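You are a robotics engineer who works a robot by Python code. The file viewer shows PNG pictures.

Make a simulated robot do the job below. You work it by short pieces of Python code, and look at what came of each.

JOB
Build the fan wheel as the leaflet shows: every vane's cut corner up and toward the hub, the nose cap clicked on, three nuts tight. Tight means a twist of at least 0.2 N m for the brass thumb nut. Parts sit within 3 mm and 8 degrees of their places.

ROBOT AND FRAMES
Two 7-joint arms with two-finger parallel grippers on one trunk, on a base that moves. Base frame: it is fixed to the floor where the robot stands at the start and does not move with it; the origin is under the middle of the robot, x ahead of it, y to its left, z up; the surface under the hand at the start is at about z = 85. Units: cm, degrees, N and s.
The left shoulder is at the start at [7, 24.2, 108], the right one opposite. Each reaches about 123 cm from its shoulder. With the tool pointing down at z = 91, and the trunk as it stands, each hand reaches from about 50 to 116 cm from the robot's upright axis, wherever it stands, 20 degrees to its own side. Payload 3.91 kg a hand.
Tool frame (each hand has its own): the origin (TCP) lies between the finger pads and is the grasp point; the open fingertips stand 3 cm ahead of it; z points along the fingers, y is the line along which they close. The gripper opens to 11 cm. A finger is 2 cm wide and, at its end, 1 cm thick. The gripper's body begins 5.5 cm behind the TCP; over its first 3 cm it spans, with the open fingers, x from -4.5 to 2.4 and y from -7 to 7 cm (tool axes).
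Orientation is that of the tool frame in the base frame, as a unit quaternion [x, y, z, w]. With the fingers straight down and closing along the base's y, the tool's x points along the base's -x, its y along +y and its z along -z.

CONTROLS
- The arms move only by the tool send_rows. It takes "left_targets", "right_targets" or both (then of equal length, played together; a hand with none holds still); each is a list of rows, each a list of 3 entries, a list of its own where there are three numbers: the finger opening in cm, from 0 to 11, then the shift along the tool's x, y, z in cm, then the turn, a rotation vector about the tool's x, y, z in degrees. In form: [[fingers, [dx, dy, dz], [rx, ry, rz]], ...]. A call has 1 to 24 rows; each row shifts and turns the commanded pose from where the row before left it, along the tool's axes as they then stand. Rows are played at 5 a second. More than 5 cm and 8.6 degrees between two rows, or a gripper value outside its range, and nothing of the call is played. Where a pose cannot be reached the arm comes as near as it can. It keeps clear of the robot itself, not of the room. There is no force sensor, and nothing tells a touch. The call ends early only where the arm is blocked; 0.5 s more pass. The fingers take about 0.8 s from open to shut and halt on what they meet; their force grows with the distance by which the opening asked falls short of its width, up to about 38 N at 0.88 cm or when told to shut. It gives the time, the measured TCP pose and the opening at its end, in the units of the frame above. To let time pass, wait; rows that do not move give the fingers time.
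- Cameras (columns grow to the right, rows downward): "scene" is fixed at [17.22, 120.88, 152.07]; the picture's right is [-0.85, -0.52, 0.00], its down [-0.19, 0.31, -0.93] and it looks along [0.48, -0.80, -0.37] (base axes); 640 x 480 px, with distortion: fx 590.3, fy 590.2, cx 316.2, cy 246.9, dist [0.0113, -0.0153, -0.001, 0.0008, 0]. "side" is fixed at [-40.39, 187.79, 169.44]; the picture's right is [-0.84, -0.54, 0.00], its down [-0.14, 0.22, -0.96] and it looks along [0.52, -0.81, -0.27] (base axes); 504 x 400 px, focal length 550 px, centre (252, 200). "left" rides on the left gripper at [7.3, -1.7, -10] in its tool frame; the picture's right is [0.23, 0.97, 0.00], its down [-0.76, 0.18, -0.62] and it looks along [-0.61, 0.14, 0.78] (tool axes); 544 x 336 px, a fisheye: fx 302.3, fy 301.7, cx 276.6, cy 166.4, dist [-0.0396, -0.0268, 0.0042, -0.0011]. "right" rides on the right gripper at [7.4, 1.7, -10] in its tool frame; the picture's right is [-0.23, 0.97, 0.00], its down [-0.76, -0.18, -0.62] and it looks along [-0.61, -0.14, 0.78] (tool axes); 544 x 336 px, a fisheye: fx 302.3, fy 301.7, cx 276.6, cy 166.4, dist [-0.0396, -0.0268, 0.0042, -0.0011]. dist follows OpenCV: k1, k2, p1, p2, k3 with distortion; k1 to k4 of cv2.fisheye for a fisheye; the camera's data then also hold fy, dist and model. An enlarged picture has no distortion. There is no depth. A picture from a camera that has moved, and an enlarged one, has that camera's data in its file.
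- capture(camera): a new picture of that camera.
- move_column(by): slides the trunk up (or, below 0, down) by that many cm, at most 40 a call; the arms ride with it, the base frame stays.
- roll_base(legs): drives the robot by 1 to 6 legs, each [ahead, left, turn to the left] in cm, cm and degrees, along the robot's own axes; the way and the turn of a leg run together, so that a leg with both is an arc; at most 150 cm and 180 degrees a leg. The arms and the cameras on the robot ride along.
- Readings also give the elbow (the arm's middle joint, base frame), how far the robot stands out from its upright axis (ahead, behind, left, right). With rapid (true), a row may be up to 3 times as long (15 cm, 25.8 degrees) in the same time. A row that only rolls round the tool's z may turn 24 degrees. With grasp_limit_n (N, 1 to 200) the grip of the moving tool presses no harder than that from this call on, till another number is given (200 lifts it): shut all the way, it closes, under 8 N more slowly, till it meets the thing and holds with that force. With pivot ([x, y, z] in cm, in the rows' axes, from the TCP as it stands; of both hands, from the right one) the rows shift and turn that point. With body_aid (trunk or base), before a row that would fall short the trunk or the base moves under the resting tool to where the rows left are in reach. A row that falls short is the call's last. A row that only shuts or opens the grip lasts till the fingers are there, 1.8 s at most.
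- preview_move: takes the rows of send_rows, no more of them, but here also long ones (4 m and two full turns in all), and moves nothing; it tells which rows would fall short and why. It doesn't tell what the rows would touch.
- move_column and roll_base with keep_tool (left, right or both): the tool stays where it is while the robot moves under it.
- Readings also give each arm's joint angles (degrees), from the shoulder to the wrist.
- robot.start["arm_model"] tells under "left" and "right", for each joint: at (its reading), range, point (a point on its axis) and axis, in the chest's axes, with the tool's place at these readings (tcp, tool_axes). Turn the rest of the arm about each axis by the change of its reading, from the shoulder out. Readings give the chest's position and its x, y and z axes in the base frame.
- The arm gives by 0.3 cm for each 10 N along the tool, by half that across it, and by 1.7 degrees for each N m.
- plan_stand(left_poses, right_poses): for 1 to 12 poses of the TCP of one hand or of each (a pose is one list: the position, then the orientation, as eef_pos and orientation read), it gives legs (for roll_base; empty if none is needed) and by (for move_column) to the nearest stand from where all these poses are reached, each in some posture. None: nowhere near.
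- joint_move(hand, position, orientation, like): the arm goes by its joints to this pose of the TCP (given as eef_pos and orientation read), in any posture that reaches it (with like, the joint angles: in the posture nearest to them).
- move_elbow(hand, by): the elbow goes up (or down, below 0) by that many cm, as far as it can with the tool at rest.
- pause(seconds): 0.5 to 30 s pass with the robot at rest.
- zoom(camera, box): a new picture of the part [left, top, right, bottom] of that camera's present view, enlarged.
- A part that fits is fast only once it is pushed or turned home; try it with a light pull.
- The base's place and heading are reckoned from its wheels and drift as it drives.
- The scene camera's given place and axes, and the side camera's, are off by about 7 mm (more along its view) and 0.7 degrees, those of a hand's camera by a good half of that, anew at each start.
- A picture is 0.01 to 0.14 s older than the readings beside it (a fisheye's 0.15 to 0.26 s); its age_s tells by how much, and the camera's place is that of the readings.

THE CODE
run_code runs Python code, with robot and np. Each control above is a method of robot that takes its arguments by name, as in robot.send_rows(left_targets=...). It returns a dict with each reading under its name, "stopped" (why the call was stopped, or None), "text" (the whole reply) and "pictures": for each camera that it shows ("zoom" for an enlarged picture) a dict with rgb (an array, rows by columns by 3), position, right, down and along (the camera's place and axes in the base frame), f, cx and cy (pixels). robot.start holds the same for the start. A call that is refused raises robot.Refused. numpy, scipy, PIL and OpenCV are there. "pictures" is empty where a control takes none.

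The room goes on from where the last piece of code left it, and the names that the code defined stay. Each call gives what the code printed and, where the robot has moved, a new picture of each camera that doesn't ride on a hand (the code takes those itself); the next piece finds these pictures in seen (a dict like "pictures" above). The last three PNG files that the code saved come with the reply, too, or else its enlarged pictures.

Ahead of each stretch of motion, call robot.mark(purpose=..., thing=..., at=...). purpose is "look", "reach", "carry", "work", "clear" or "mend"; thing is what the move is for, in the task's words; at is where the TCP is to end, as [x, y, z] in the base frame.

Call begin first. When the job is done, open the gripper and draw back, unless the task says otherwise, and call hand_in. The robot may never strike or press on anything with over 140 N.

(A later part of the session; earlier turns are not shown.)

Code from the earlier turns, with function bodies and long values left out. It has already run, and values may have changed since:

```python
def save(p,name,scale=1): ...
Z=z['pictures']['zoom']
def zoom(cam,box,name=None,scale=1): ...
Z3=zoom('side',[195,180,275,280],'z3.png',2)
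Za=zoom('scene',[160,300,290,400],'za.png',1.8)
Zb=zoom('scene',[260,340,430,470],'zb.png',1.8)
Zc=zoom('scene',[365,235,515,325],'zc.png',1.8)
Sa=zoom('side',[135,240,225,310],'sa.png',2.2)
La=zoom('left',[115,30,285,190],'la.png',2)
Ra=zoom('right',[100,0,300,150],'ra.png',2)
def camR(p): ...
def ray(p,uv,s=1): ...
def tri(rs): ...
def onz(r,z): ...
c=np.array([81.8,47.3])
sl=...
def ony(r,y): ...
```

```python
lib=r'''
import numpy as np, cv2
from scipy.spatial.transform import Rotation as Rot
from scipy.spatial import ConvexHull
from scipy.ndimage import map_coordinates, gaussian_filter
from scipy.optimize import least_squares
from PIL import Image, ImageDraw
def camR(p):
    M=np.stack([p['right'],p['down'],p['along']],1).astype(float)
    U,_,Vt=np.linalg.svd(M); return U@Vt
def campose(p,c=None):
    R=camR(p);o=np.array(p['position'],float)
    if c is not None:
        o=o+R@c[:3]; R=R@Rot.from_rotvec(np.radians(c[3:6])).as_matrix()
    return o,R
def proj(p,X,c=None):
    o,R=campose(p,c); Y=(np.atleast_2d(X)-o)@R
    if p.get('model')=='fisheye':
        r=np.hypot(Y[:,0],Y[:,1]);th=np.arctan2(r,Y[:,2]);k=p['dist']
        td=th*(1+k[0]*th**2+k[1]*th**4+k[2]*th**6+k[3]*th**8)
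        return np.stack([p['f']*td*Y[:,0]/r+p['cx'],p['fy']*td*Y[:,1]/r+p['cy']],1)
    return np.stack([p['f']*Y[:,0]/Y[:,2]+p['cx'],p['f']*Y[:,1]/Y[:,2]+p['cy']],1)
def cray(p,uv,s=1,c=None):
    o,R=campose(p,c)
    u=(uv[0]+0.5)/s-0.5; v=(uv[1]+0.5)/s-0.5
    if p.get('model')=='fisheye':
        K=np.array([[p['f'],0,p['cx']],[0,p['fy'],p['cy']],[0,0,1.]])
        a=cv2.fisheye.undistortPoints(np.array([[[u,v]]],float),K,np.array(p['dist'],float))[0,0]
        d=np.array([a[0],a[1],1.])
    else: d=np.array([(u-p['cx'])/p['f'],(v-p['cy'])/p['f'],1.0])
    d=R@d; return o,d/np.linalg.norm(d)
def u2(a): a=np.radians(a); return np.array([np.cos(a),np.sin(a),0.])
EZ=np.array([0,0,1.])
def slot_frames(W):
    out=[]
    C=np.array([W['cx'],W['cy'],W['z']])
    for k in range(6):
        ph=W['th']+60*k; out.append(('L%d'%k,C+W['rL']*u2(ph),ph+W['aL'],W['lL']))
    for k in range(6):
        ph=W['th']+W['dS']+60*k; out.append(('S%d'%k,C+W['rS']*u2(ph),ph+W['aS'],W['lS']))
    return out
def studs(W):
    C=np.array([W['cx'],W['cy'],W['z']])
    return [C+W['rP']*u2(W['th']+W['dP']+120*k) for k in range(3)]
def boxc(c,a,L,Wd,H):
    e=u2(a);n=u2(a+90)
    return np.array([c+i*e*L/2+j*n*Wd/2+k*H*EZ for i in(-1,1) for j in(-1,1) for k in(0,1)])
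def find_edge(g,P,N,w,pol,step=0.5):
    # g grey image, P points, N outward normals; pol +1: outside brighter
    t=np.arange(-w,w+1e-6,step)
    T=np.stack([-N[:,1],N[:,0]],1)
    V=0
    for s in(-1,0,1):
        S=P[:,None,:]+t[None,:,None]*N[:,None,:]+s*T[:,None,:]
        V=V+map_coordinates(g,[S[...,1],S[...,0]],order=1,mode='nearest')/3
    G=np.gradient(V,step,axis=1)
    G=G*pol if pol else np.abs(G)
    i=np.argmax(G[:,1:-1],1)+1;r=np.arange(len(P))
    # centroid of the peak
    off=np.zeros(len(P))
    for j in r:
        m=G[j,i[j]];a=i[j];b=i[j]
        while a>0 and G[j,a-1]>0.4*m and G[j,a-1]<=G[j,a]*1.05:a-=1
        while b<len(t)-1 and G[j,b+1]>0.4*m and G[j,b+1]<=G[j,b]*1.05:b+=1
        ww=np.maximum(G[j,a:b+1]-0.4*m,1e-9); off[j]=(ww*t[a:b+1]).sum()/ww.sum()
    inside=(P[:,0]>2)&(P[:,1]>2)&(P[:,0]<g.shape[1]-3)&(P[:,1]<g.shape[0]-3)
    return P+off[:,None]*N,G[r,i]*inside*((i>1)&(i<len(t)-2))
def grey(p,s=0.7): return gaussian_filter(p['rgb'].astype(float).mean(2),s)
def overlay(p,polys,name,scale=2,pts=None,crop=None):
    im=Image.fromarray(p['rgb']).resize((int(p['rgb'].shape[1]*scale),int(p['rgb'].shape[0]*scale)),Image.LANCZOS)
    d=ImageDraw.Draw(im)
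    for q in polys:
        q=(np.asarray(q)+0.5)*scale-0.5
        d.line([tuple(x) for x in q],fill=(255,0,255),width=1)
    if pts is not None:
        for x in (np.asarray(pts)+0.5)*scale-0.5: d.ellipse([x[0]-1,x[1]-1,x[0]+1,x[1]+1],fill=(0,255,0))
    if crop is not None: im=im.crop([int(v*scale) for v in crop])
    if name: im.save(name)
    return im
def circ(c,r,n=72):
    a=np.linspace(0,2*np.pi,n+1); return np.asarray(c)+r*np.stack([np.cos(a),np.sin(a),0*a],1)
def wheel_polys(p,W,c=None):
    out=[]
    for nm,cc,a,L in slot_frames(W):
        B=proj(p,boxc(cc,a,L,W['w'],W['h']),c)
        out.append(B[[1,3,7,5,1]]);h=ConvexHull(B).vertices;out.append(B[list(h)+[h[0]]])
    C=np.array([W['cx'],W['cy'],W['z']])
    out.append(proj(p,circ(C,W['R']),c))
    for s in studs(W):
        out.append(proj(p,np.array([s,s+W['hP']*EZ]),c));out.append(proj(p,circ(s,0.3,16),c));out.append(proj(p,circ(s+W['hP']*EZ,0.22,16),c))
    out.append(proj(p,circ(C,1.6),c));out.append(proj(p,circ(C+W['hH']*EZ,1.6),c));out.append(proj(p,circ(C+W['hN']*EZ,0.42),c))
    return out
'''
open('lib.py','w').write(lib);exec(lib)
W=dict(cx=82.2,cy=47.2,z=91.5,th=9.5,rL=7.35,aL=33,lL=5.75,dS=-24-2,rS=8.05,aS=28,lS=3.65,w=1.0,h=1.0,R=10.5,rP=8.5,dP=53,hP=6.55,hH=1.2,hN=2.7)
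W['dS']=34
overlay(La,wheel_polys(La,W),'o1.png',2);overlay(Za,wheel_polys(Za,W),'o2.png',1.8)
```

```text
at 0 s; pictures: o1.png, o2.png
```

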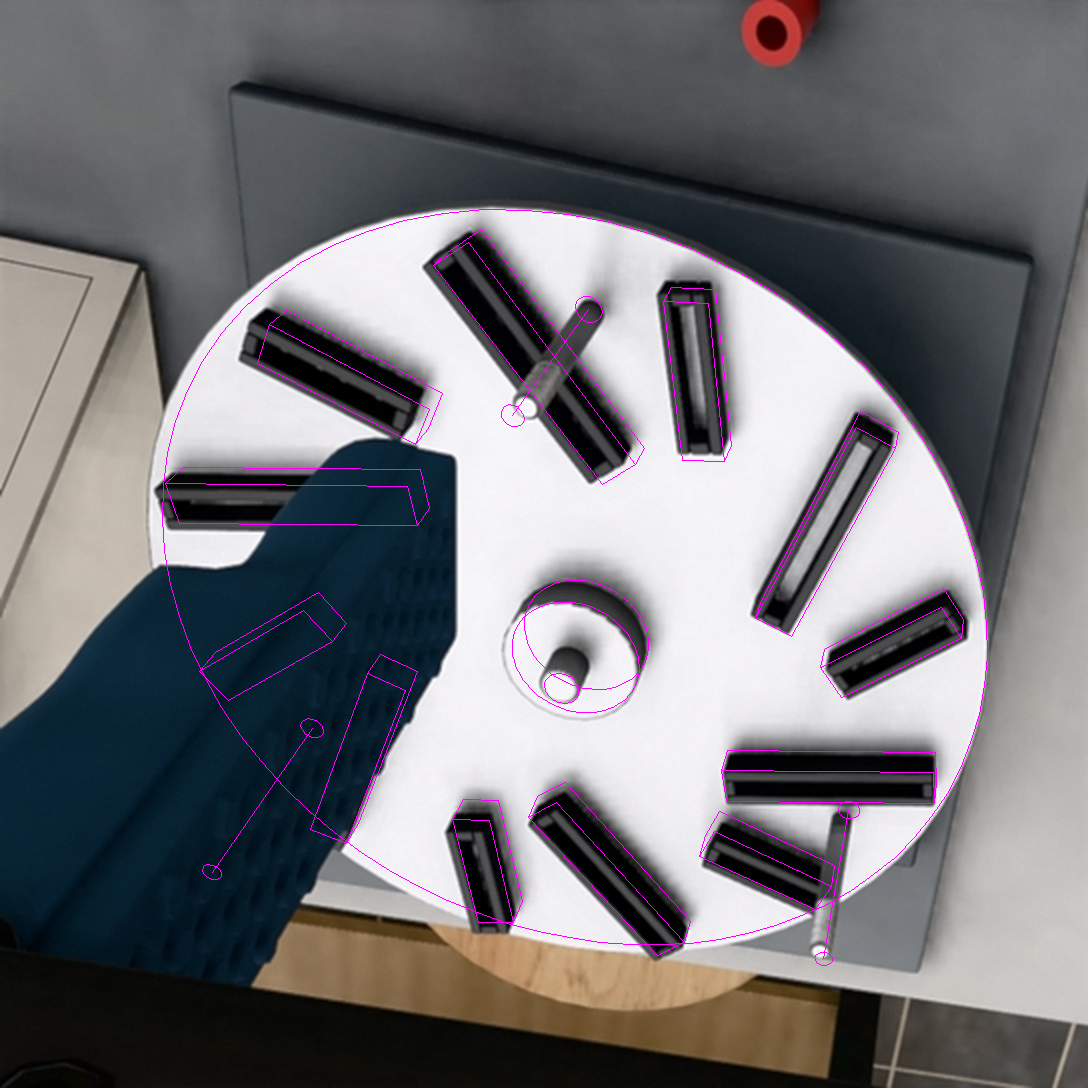

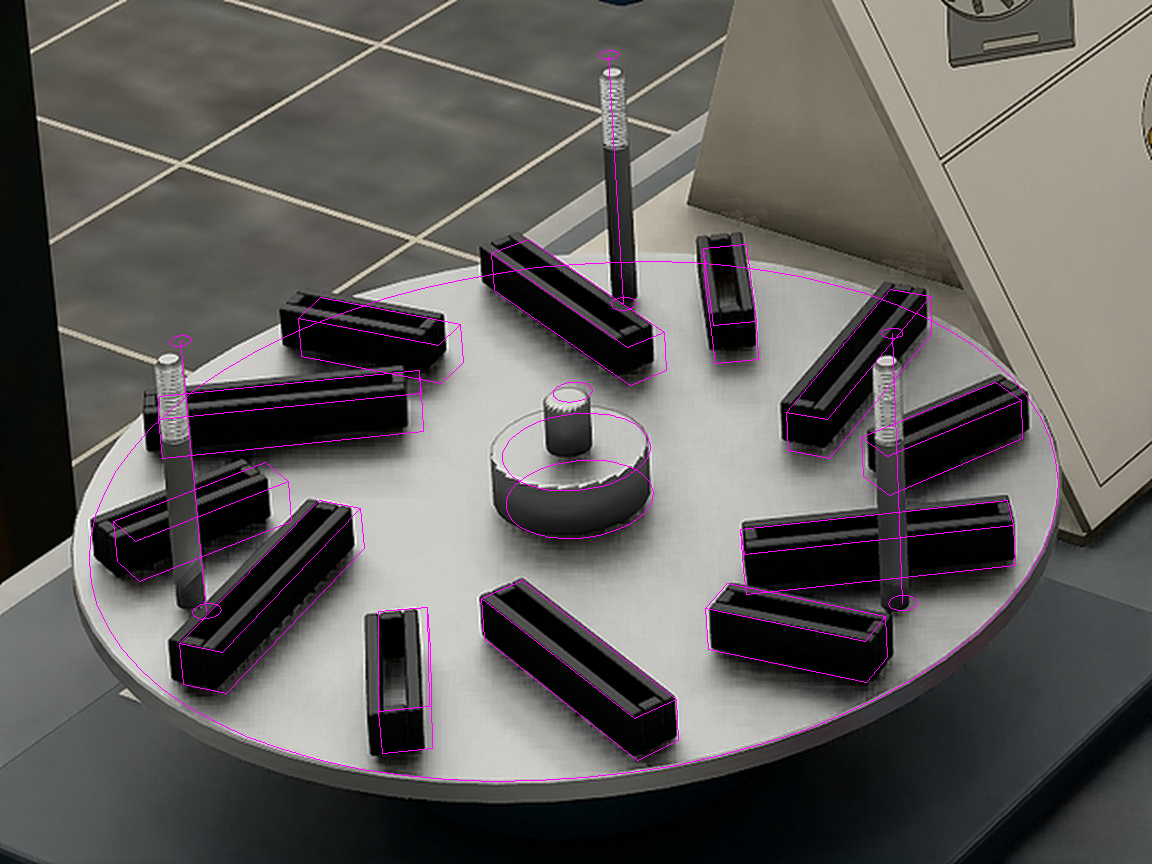

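```python
lib2=r'''
def wheel_pts(W,spec):
    # spec: array rows: kind, idx, a, b, t
    X=np.zeros((len(spec),3));k=spec[:,0].astype(int);i=spec[:,1].astype(int)
    C=np.array([W['cx'],W['cy'],W['z']])
    m=k==0
    if m.any():
        B=np.array([boxc(cc,a,L,W['w'],W['h']) for nm,cc,a,L in slot_frames(W)])
        t=spec[m,4:5];X[m]=B[i[m],spec[m,2].astype(int)]*(1-t)+B[i[m],spec[m,3].astype(int)]*t
    e=np.stack([np.cos(spec[:,2]),np.sin(spec[:,2]),0*spec[:,2]],1)
    m=k==1; X[m]=C+W['R']*e[m]
    m=k==2
    if m.any(): X[m]=np.array(studs(W))[i[m]]+W['dst']/2*e[m]+spec[m,4:5]*EZ
    m=k==3; X[m]=C+W['rH']*e[m]+spec[m,4:5]*W['hH']*EZ
    m=k==4; X[m]=C+W['rN']*e[m]+spec[m,4:5]*EZ
    # plate tilt
    X[:,2]+=W.get('tx',0)*(X[:,0]-C[0])+W.get('ty',0)*(X[:,1]-C[1])
    return X
def wheel_edges(p,W,c,w,slots=range(12),usestud=(0,1,2),hub=True,thr=8):
    g=grey(p);spec=[];Ns=[];o,R=campose(p,c);C=np.array([W['cx'],W['cy'],W['z']])
    for i,(nm,cc,a,L) in enumerate(slot_frames(W)):
        if i not in slots: continue
        B3=boxc(cc,a,L,W['w'],W['h'])
        if (((B3-o)@R)[:,2]<2).any(): continue
        B=proj(p,B3,c);h=list(ConvexHull(B).vertices);cen=B.mean(0)
        for a_,b_ in zip(h,h[1:]+h[:1]):
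            d=B[b_]-B[a_];l=np.linalg.norm(d)
            if l<8: continue
            n=np.array([d[1],-d[0]])/l
            if n@(B[a_]-cen)<0:n=-n
            l3=np.linalg.norm(B3[a_]-B3[b_]);mg=max(0.2/l3,3/l)
            for t in np.linspace(mg,1-mg,max(2,min(8,int(l/6)))): spec.append([0,i,a_,b_,t]);Ns.append(n)
    for a in np.arange(0,2*np.pi,np.pi/40):
        e=np.array([np.cos(a),np.sin(a),0]);X=C+W['R']*e
        if (X-o)@R[:,2]<2: continue
        q=proj(p,np.array([X,X+0.01*np.array([-e[1],e[0],0]),X-0.1*e]),c);d=q[1]-q[0];n=np.array([d[1],-d[0]])/np.linalg.norm(d)
        if n@(q[2]-q[0])<0:n=-n
        spec.append([1,0,a,0,0]);Ns.append(n)
    def cyl(kind,i,base,r,ts,sc=1):
        v=base-o;a0=np.arctan2(v[1],v[0]);dd=np.hypot(v[0],v[1])
        if dd<2.5*r: return
        for sg in(-1,1):
            a=a0+sg*(np.pi/2+np.arcsin(r/dd));e=np.array([np.cos(a),np.sin(a),0])
            for t in ts:
                X=base+r*e+t*sc*EZ
                q=proj(p,np.array([X,X+0.01*EZ,X+0.1*e]),c);d=q[1]-q[0];n=np.array([d[1],-d[0]])/np.linalg.norm(d)
                if n@(q[2]-q[0])<0:n=-n
                spec.append([kind,i,a,0,t]);Ns.append(n)
    for i,s in enumerate(studs(W)):
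        if i in usestud: cyl(2,i,s,W['dst']/2,np.linspace(0.3,4.4,12))
    if hub:
        v=o-C;a0=np.arctan2(v[1],v[0])
        for a in a0+np.linspace(-1.2,1.2,12):
            e=np.array([np.cos(a),np.sin(a),0]);X=C+W['rH']*e
            q=proj(p,np.array([X,X+0.01*np.array([-e[1],e[0],0]),X+0.1*e]),c);d=q[1]-q[0];n=np.array([d[1],-d[0]])/np.linalg.norm(d)
            if n@(q[2]-q[0])<0:n=-n
            spec.append([3,0,a,0,0]);Ns.append(n)
        cyl(3,0,C,W['rH'],[0.3,0.5,0.7],W['hH']);cyl(4,0,C,W['rN'],W['hH']+np.array([0.2,0.4,0.6,0.8]))
    spec=np.array(spec,float);N=np.array(Ns)
    P=proj(p,wheel_pts(W,spec),c)
    Q,s=find_edge(g,P,N,w,1)
    def at(S,img=g): return map_coordinates(img,[S[:,1],S[:,0]],order=1,mode='nearest')
    out=at(Q+3*N);ins=at(Q-2*N)
    rgb=p['rgb'].astype(float);sat=rgb.max(2)-rgb.min(2)
    ok=(s>thr)&(out>90)&(at(Q+3*N,sat)<30)&((at(Q-3*N,sat)<16)|(spec[:,0]==1))&((ins<85)|(spec[:,0]>0))
    return spec[ok],N[ok],Q[ok]
def solve_wheel(views,W,CC,keys,cams,w=4,iters=2,extra=None,prior=None,vsig=(0.03,0.08),verbose=True):
    W=dict(W);CC={k:v.copy() for k,v in CC.items()}
    hv=[v for v in views if v['cam'] in('left','right') and vsig]
    for v in views: v.setdefault('d',np.zeros(6))
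    for it in range(iters):
        for v in views:
            if not v.get('frozen'): v['E']=wheel_edges(v['p'],W,CC[v['cam']]+v['d'],w if np.isscalar(w) else w[it],**v.get('kw',{}))
        x0=np.concatenate([[W[k] for k in keys]]+[CC[c] for c in cams]+[v['d'] for v in hv])
        def unpack(x):
            W2=dict(W);W2.update(zip(keys,x));n=len(keys);C2=dict(CC)
            for c in cams: C2[c]=x[n:n+6];n+=6
            D={}
            for v in hv: D[id(v)]=x[n:n+6];n+=6
            return W2,C2,D
        def res(x,split=False):
            W2,C2,D=unpack(x);r=[]
            for v in views:
                spec,N,Q=v['E'];e=((proj(v['p'],wheel_pts(W2,spec),C2[v['cam']]+D.get(id(v),0))-Q)*N).sum(1)
                if split: r.append(e);continue
                e=e/0.5; r.append(np.sign(e)*np.sqrt(np.log1p(e*e))*0.7)
            if split: return r
            for c in cams:
                s=np.array([.45,.45,.7,.45,.45,.45]) if c in('scene','side') else np.array([.25,.25,.3,.25,.25,.25])
                r.append(C2[c]/s)
            for v in hv: r.append(D[id(v)]/np.repeat(vsig,3))
            if extra: r.append(extra(W2,C2,D))
            return np.concatenate(r)
        s=least_squares(res,x0,x_scale='jac',max_nfev=40);W,CC,D=unpack(s.x)
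        for v in hv: v['d']=D[id(v)].copy()
    cov=np.linalg.pinv(s.jac.T@s.jac);sd=np.sqrt(np.diag(cov))
    if verbose:
        print({k:(round(float(W[k]),3),round(float(sd[i]),3)) for i,k in enumerate(keys)})
        for j,c in enumerate(cams): print(c,CC[c],'sd',sd[len(keys)+6*j:len(keys)+6*j+6])
        for v,e in zip(views,res(s.x,True)): print(v['name'],len(e),'med|e|',np.median(np.abs(e)).round(2),v['d'])
    return W,CC
'''
open('lib2.py','w').write(lib2);exec(lib2)
W.update(cx=82.35,cy=47.15,R=10.65,dst=0.6,rH=1.7,rN=0.5,hP=6.2)
CC={k:np.zeros(6) for k in('scene','side','left','right')}
print(proj(Sa,[[82.3,47.15,91.5]])*2.2)
CC['side'][4]=0;
views=[dict(name='La',p=La,cam='left'),dict(name='Za',p=Za,cam='scene')]
keys=['cx','cy','z','th','rL','aL','lL','dS','rS','aS','lS','w','h','R','rP','dP','dst','rH','rN']
W,CC=solve_wheel(views,W,CC,keys,['scene','left'],w=[8,6,4,3],iters=4)
overlay(La,wheel_polys(La,W,CC['left']+views[0]['d']),'o1.png',2,views[0]['E'][2]);overlay(Za,wheel_polys(Za,W,CC['scene']),'o2.png',1.8,views[1]['E'][2])
overlay(Sa,wheel_polys(Sa,W,CC['side']),'o3.png',2.2)
```

```text
[[509.174 401.132]]
{'cx': (82.327, 0.359), 'cy': (47.259, 0.292), 'z': (91.351, 0.432), 'th': (10.431, 0.198), 'rL': (7.489, 0.068), 'aL': (31.872, 0.104), 'lL': (5.715, 0.052), 'dS': (33.634, 0.04), 'rS': (8.363, 0.075), 'aS': (28.145, 0.173), 'lS': (3.672, 0.034), 'w': (1.054, 0.011), 'h': (1.015, 0.012), 'R': (10.704, 0.096), 'rP': (8.616, 0.078), 'dP': (50.884, 0.051), 'dst': (0.592, 0.01), 'rH': (1.714, 0.017), 'rN': (0.5, 0.009)}
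scene [-0.316 -0.001 -0.017 -0.09   0.144 -0.216] sd [0.308 0.249 0.696 0.04  0.182 0.08 ]
left [-0.032 -0.071 -0.081 -0.054  0.341  0.077] sd [0.246 0.225 0.265 0.098 0.145 0.163]
La 327 med|e| 0.13 [-0.    -0.001 -0.001 -0.005  0.035  0.008]
Za 297 med|e| 0.16 [0. 0. 0. 0. 0. 0.]
at 0 s; pictures: o1.png, o2.png, o3.png
```

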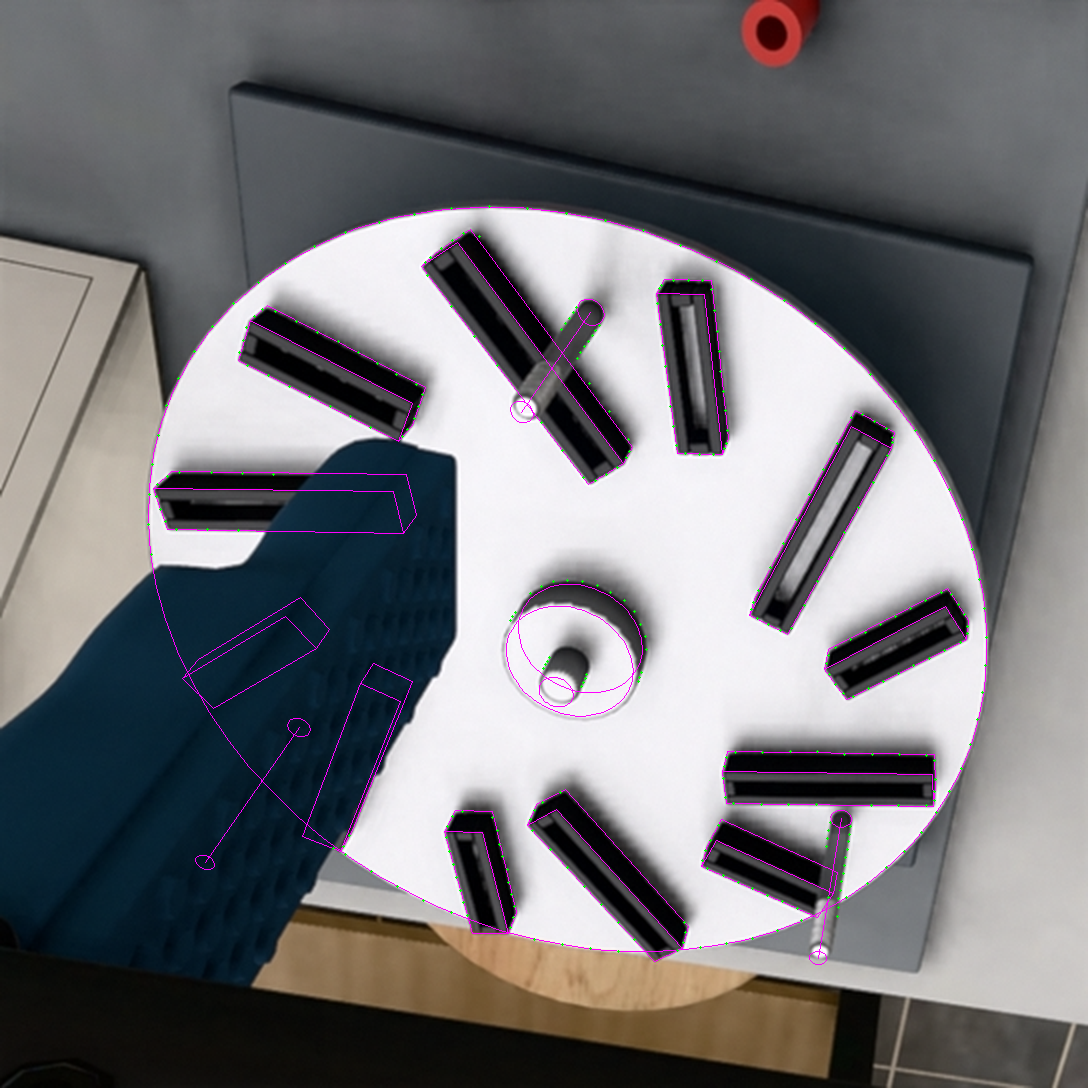

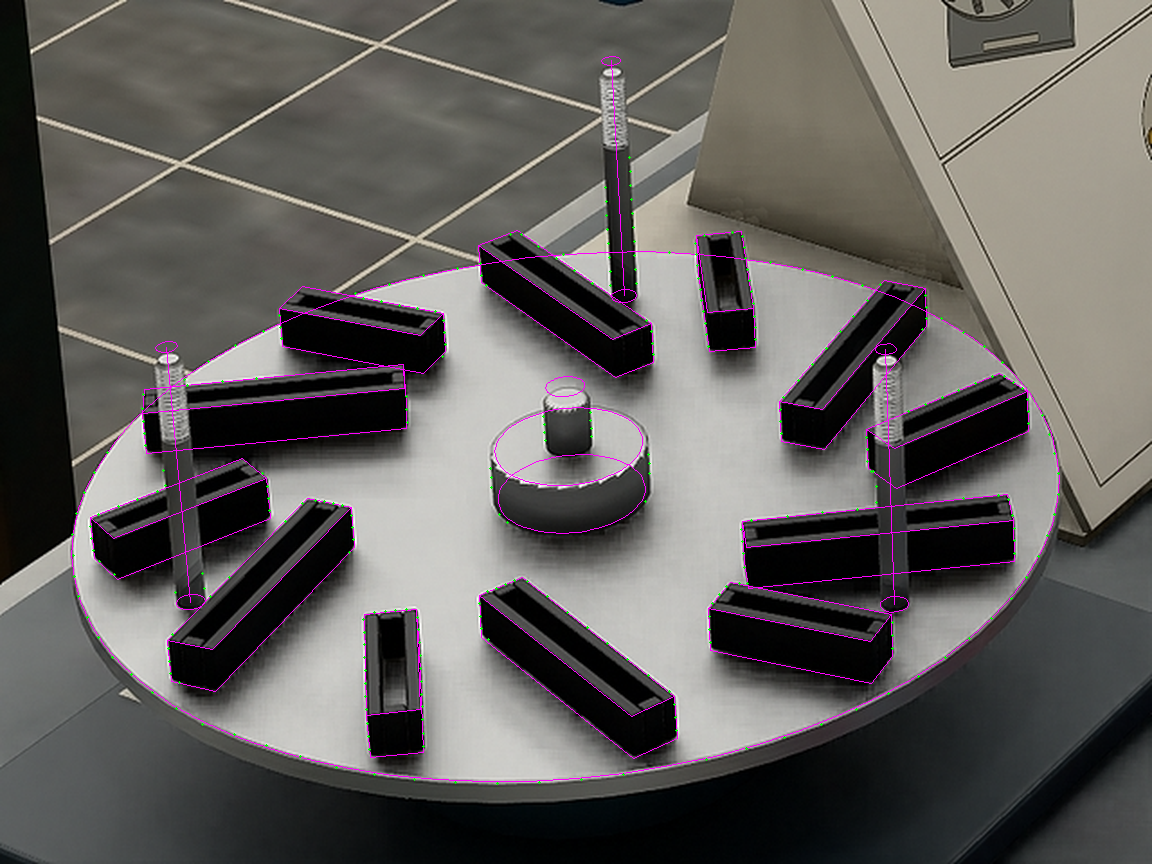

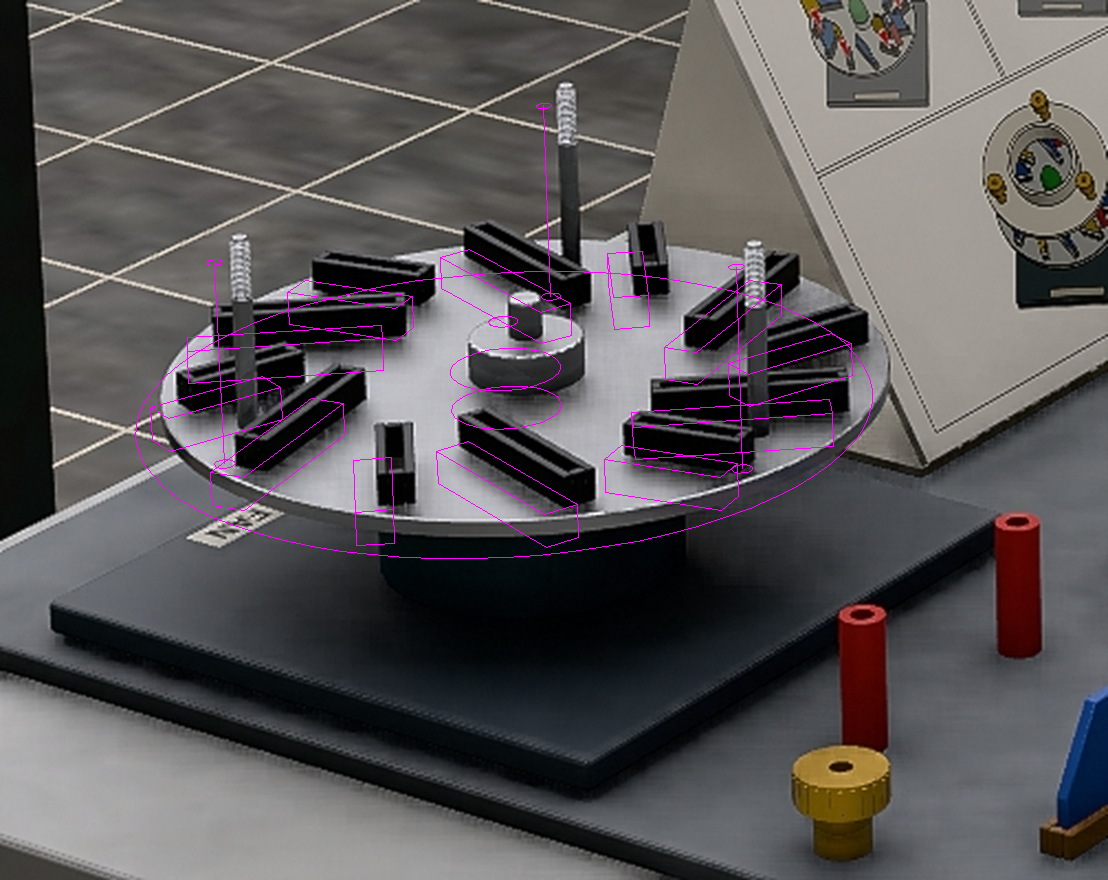

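```python
W.update(hP=5.95,hN=2.4)
f=Sa['f']
CC['side'][:]=0
tgt=np.array([527,366])/2.2
def r_(x):
    c=np.zeros(6);c[3:5]=x
    return np.concatenate([proj(Sa,[[W['cx'],W['cy'],W['z']+W['hN']]],c)[0]-np.array([524,298])/2.2]+[proj(Sa,[s+W['hP']*EZ],c)[0]-np.array(q)/2.2 for s,q in zip(studs(W),[(238,237),(754,243),(566,86)])])
s=least_squares(r_,[0,0]);CC['side'][3:5]=s.x;print(s.x,s.fun)
views.append(dict(name='Sa',p=Sa,cam='side'))
W,CC=solve_wheel(views,W,CC,keys,['scene','left','side'],w=[5,4,3],iters=3)
G1=zoom('scene',[190,160,340,310],'g1.png',2)
G2=zoom('side',[160,165,250,245],'g2.png',2.2)
G3=zoom('left',[60,40,240,220],'g3.png',2)
```

```text
[-0.258 -0.173] [ 0.241  0.649 -0.964  0.813  1.358  0.265 -0.603 -1.741]
{'cx': (82.058, 0.294), 'cy': (47.342, 0.272), 'z': (91.754, 0.286), 'th': (10.317, 0.142), 'rL': (7.412, 0.031), 'aL': (31.88, 0.098), 'lL': (5.654, 0.025), 'dS': (33.636, 0.038), 'rS': (8.278, 0.035), 'aS': (28.159, 0.166), 'lS': (3.634, 0.017), 'w': (1.042, 0.007), 'h': (0.994, 0.008), 'R': (10.594, 0.044), 'rP': (8.528, 0.036), 'dP': (50.893, 0.048), 'dst': (0.583, 0.009), 'rH': (1.695, 0.01), 'rN': (0.494, 0.007)}
scene [-0.474 -0.006  0.746 -0.061  0.241 -0.169] sd [0.231 0.224 0.328 0.041 0.132 0.062]
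left [ 0.019 -0.082 -0.108 -0.069  0.286  0.154] sd [0.241 0.216 0.25  0.098 0.124 0.131]
side [ 0.142 -0.051 -0.344 -0.168 -0.181 -0.22 ] sd [0.351 0.269 0.633 0.057 0.13  0.076]
La 328 med|e| 0.12 [ 0.    -0.001 -0.001 -0.007  0.029  0.016]
Za 297 med|e| 0.15 [0. 0. 0. 0. 0. 0.]
Sa 207 med|e| 0.26 [0. 0. 0. 0. 0. 0.]
at 0 s; pictures: g1.png, g2.png, g3.png
```

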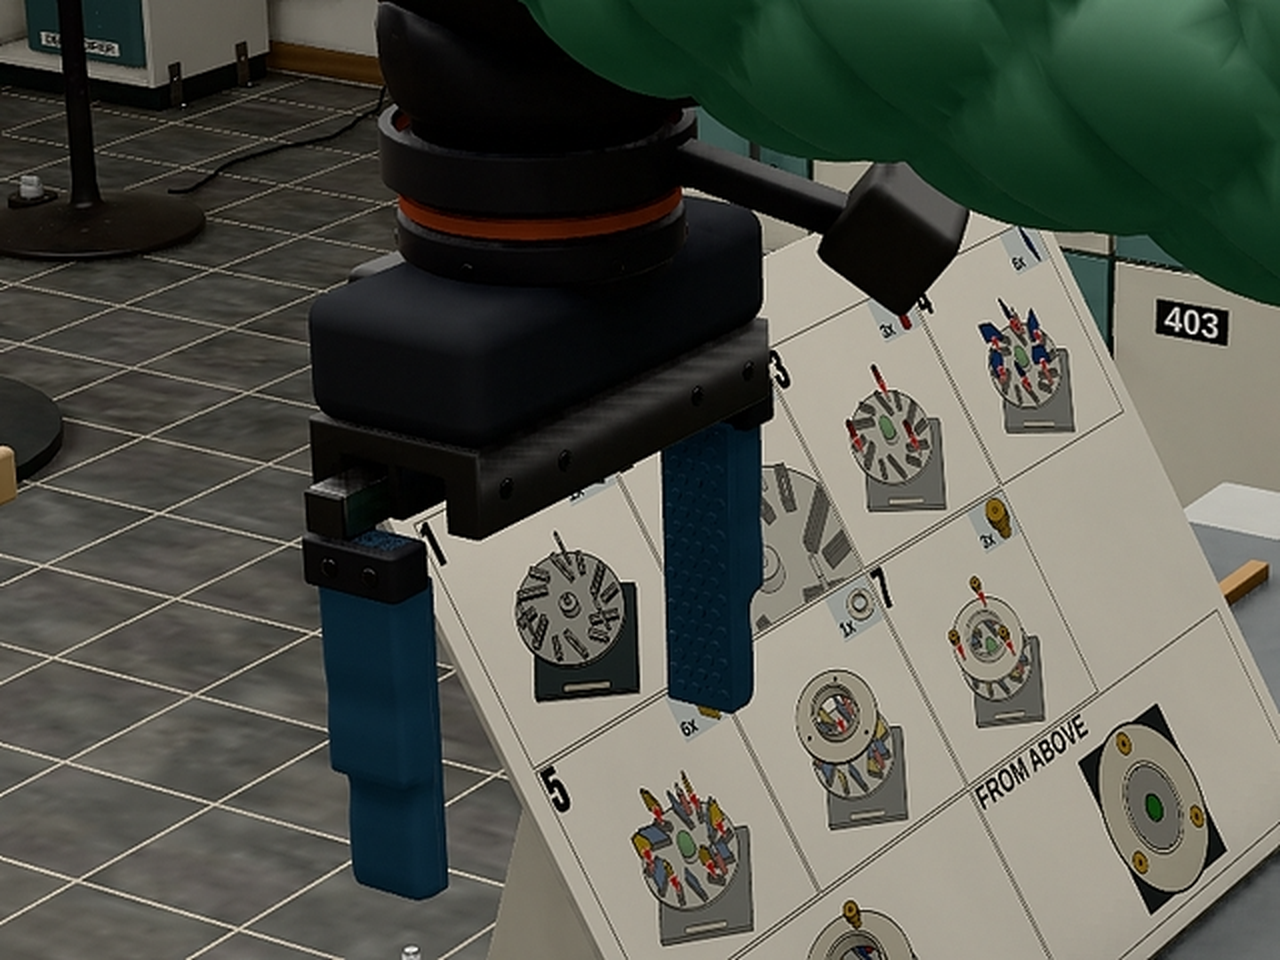

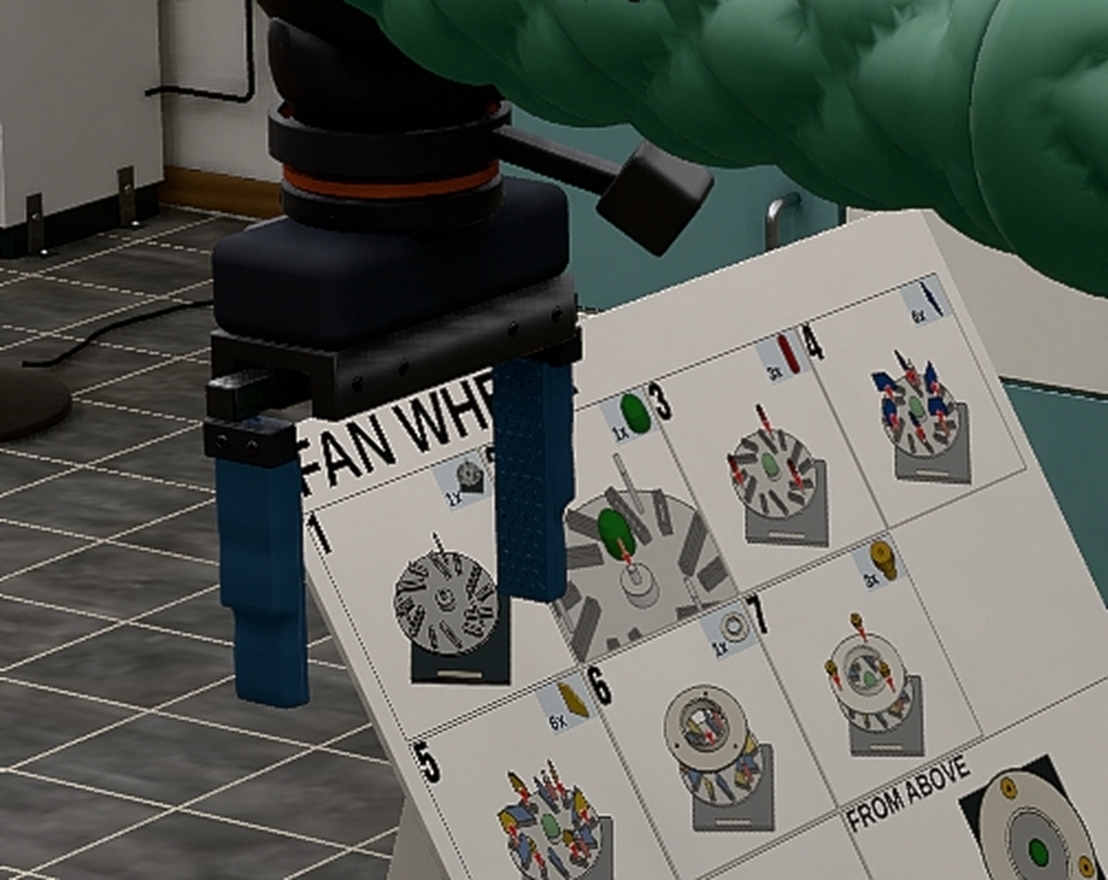

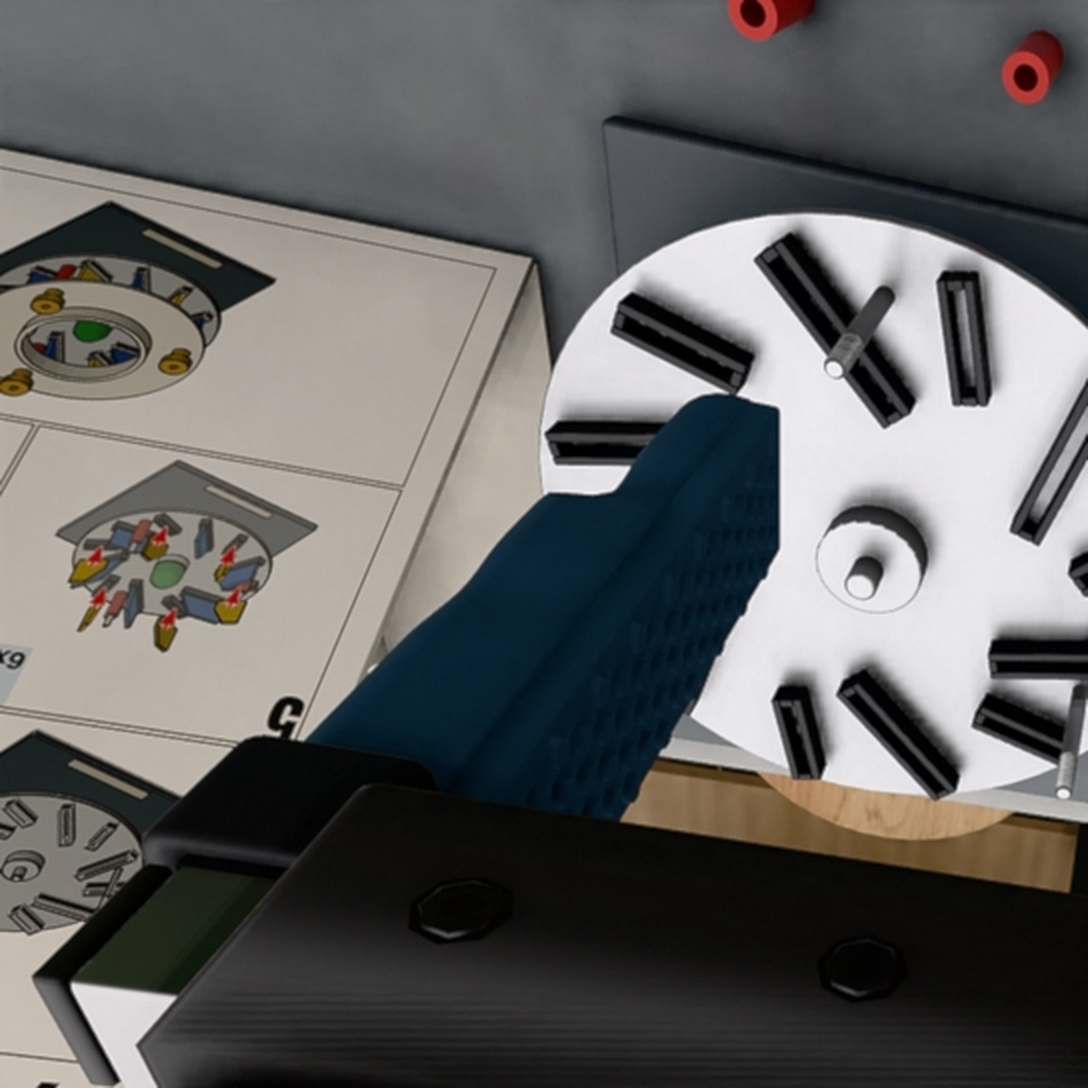

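```python
def zat(cam,X,half,name=None,scale=1):
    full=robot.capture(camera=cam)['pictures'][cam] if cam in('left','right') else FULL[cam]
    u,v=proj(full,[X],CC[cam])[0]
    H,Wd=full['rgb'].shape[:2]
    hw=half;hh=half if cam in('left','right') else half*H/Wd
    u=min(max(u,hw),Wd-hw);v=min(max(v,hh),H-hh)
    return zoom(cam,[int(round(u-hw)),int(round(v-hh)),int(round(u+hw)),int(round(v+hh))],name,scale)
FULL={c:robot.start['pictures'][c] for c in('scene','side')}
P1=zat('scene',[67,32.5,87.5],30,'p1.png',1.6)
P2=zat('scene',[61,53,87.5],45,'p2.png',1.6)
P3=zoom('right',[440,0,544,70],'p3.png',1.6)
print(P1['f'],P2['f'],P3['f'])
```

```text
6286.7 4195.0 308.2
at 0 s; pictures: p1.png, p2.png, p3.png
```

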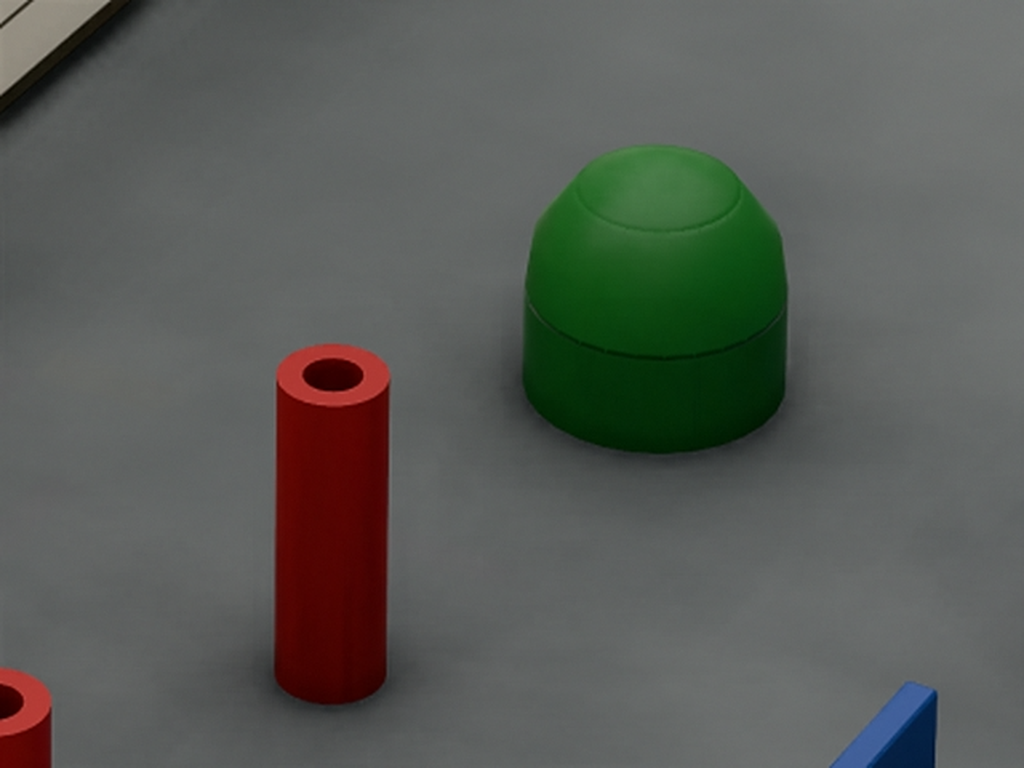

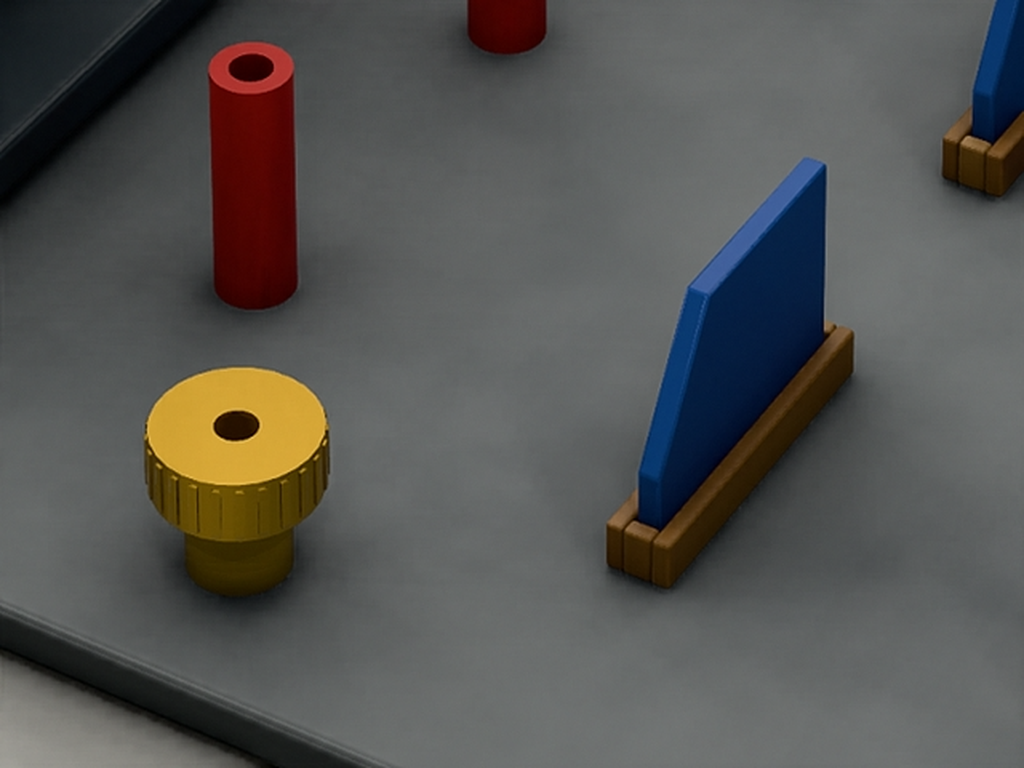

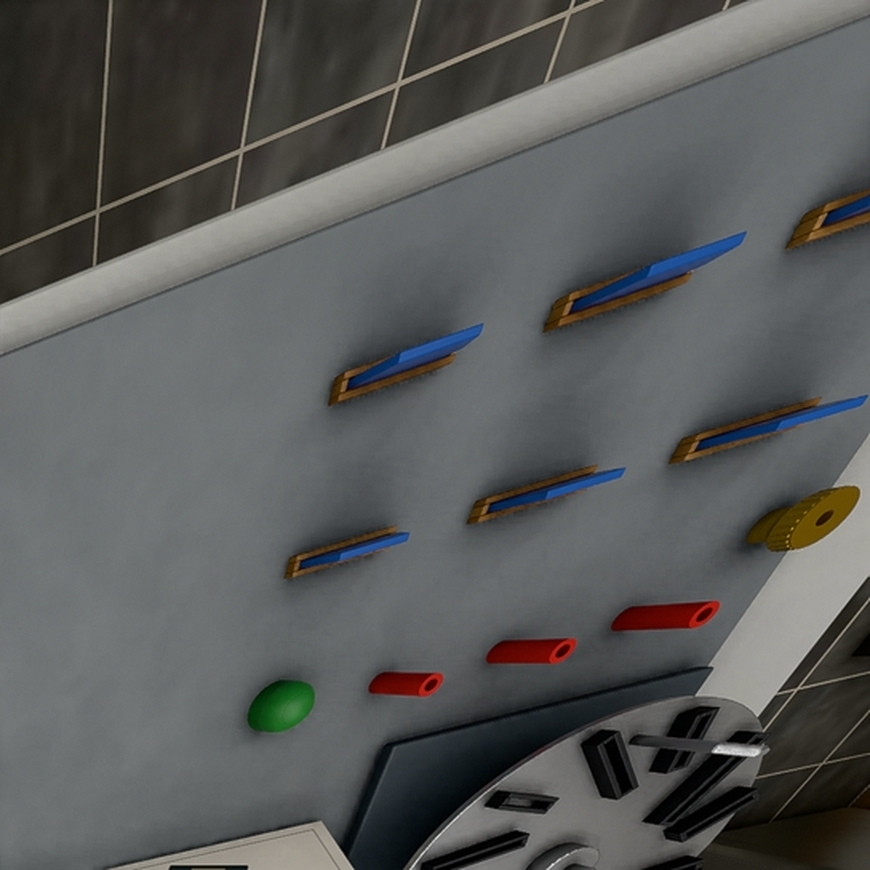

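```python
lib3=r'''
def chan(p,col,s=0.7):
    r,g,b=[p['rgb'][...,i].astype(float) for i in range(3)]
    c={'red':r-(g+b)/2,'green':g-(r+b)/2,'blue':b-0.3*r-0.8*g,'yellow':(r+g)/2-b,'white':(r+g+b)/3}[col]
    return gaussian_filter(c,s)
def ring_(r,z,n=40):
    a=np.arange(n)*2*np.pi/n; return np.stack([r*np.cos(a),r*np.sin(a),z+0*a],1)
def shape(kind,D):
    # list of convex point sets in the part frame (z up, origin at the bottom centre; vane: +x to its tall, outer end)
    if kind=='sp': return [np.vstack([ring_(D['spR'],0),ring_(D['spR'],D['spH'])])]
    if kind=='cap': return [np.vstack([ring_(D['capR'],0),ring_(D['capR'],D['capH1']),ring_(D['capR2'],D['capH1']+0.5*(D['capH2']-D['capH1'])),ring_(D['capR3'],D['capH2']),ring_(0.45,D['capH3'],12)])]
    if kind=='nut': return [np.vstack([ring_(D['nR'],D['nH1']),ring_(D['nR'],D['nH'])]),np.vstack([ring_(D['nr'],0),ring_(D['nr'],D['nH1'])])]
    if kind in('b','y'):
        L,H,T,cx,cz=D[kind+'L'],D['vH'],D['vT'],D[kind+'cx'],D[kind+'cz']
        pr=[(-L/2,0),(L/2,0),(L/2,H),(-L/2+cx,H),(-L/2,cz)]
        return [np.array([(x,s*T/2,z) for x,z in pr for s in(-1,1)])]
COL={'sp':'red','cap':'green','nut':'yellow','b':'blue','y':'yellow'}
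def hull2(P):
    return P[ConvexHull(P).vertices]
def sdist(Hs,Q):
    out=[]
    for Hh in Hs:
        d=np.roll(Hh,-1,0)-Hh;l=np.linalg.norm(d,axis=1);k=l>1e-6
        n=np.stack([d[k,1],-d[k,0]],1)/l[k,None]
        out.append(((Q[:,None,:]-Hh[k][None])*n[None]).sum(2).max(1))
    return np.min(out,0)
def part_hulls(p,kind,D,pos,R,c):
    return [hull2(proj(p,s@R.T+pos,c)) for s in shape(kind,D)]
def Rz(a): return Rot.from_euler('z',a,degrees=True).as_matrix()
def part_edges(p,kind,D,pos,R,c,w,zmin=None,thr=2.5,sp=4):
    Hs=part_hulls(p,kind,D,pos,R,c);P=[];N=[]
    for Hh in Hs:
        d=np.roll(Hh,-1,0)-Hh;l=np.linalg.norm(d,axis=1);cum=np.r_[0,np.cumsum(l)]
        for s in np.arange(1,cum[-1],sp):
            i=np.searchsorted(cum,s)-1;t=(s-cum[i])/l[i]
            if kind in('b','y') and min(t,1-t)*l[i]<2.5: continue
            P.append(Hh[i]+t*d[i]);N.append(np.array([d[i,1],-d[i,0]])/l[i])
    P=np.array(P);N=np.array(N)
    k=sdist(Hs,P)>-0.2
    if zmin is not None: # leave out the part of the outline that lies below zmin (in a holder)
        s0=shape(kind,D)[0].copy();s0[:,2]=np.minimum(s0[:,2],zmin)
        k&=sdist([hull2(proj(p,s0@R.T+pos,c))],P)>0.3
    P=P[k];N=N[k]
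    key='_c'+COL[kind]
    if key not in p: p[key]=chan(p,COL[kind])
    g=p[key]
    if len(P)==0: return P
    Q,s=find_edge(g,P,N,w,-1)
    def at(S,img): return map_coordinates(img,[S[:,1],S[:,0]],order=1,mode='nearest')
    rgb=p['rgb'].astype(float)
    if '_fing' not in p:
        r,gg,b=[gaussian_filter(rgb[...,i],1) for i in range(3)]
        p['_fing']=((b>r*2+8)&(gg>r*1.5+4)&(gg>0.45*b)&(b>gg)).astype(float)
        p['_sat']=gaussian_filter(rgb.max(2)-rgb.min(2),0.7)
    ok=(s>thr)&(at(Q+4*N,p['_fing'])<0.3)&(at(Q+4*N,p['_sat'])<28)&(at(Q-2.5*N,g)>15)
    return Q[ok]
def rob(e,s=0.5):
    e=e/s; return np.sign(e)*np.sqrt(np.log1p(e*e))*0.7
def closed(Hs): return [np.vstack([h,h[:1]]) for h in Hs]
'''
open('lib3.py','w').write(lib3);exec(lib3)
D=dict(spR=0.6,spH=4.0,capR=1.5,capH1=1.3,capR2=1.38,capR3=0.95,capH2=2.7,capH3=2.95,nR=1.3,nr=0.75,nH1=1.4,nH=2.4,bL=5.0,yL=3.0,vH=4.0,vT=0.4,bcx=1.8,bcz=1.5,ycx=1.6,ycz=1.5)
print('sp1 top',tri([cray(Zb,(145,415),1.8,CC['scene']),cray(La,(771,32),2,CC['left'])]))
print('sp2 top',tri([cray(Zb,(293,273),1.8,CC['scene']),cray(G3,(754,12),2,CC['left'])]))
print('sp1 top',tri([cray(Zb,(145,415),1.8,CC['scene']),cray(G3,(1026,77),2,CC['left'])]))
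Lb=zoom('left',[60,0,300,60],'lb.png',2)
Sb=zoom('side',[195,262,290,322],'sb.png',2.2)
Sc=zoom('side',[262,222,352,265],'sc.png',2.2)
```

```text
sp1 top (array([67.563, 50.122, 88.807]), [0.01, 0.01])
sp2 top (array([67.697, 42.645, 88.813]), [0.02, 0.02])
sp1 top (array([67.56 , 50.132, 88.815]), [0.01, 0.01])
at 0 s; pictures: lb.png, sb.png, sc.png
```

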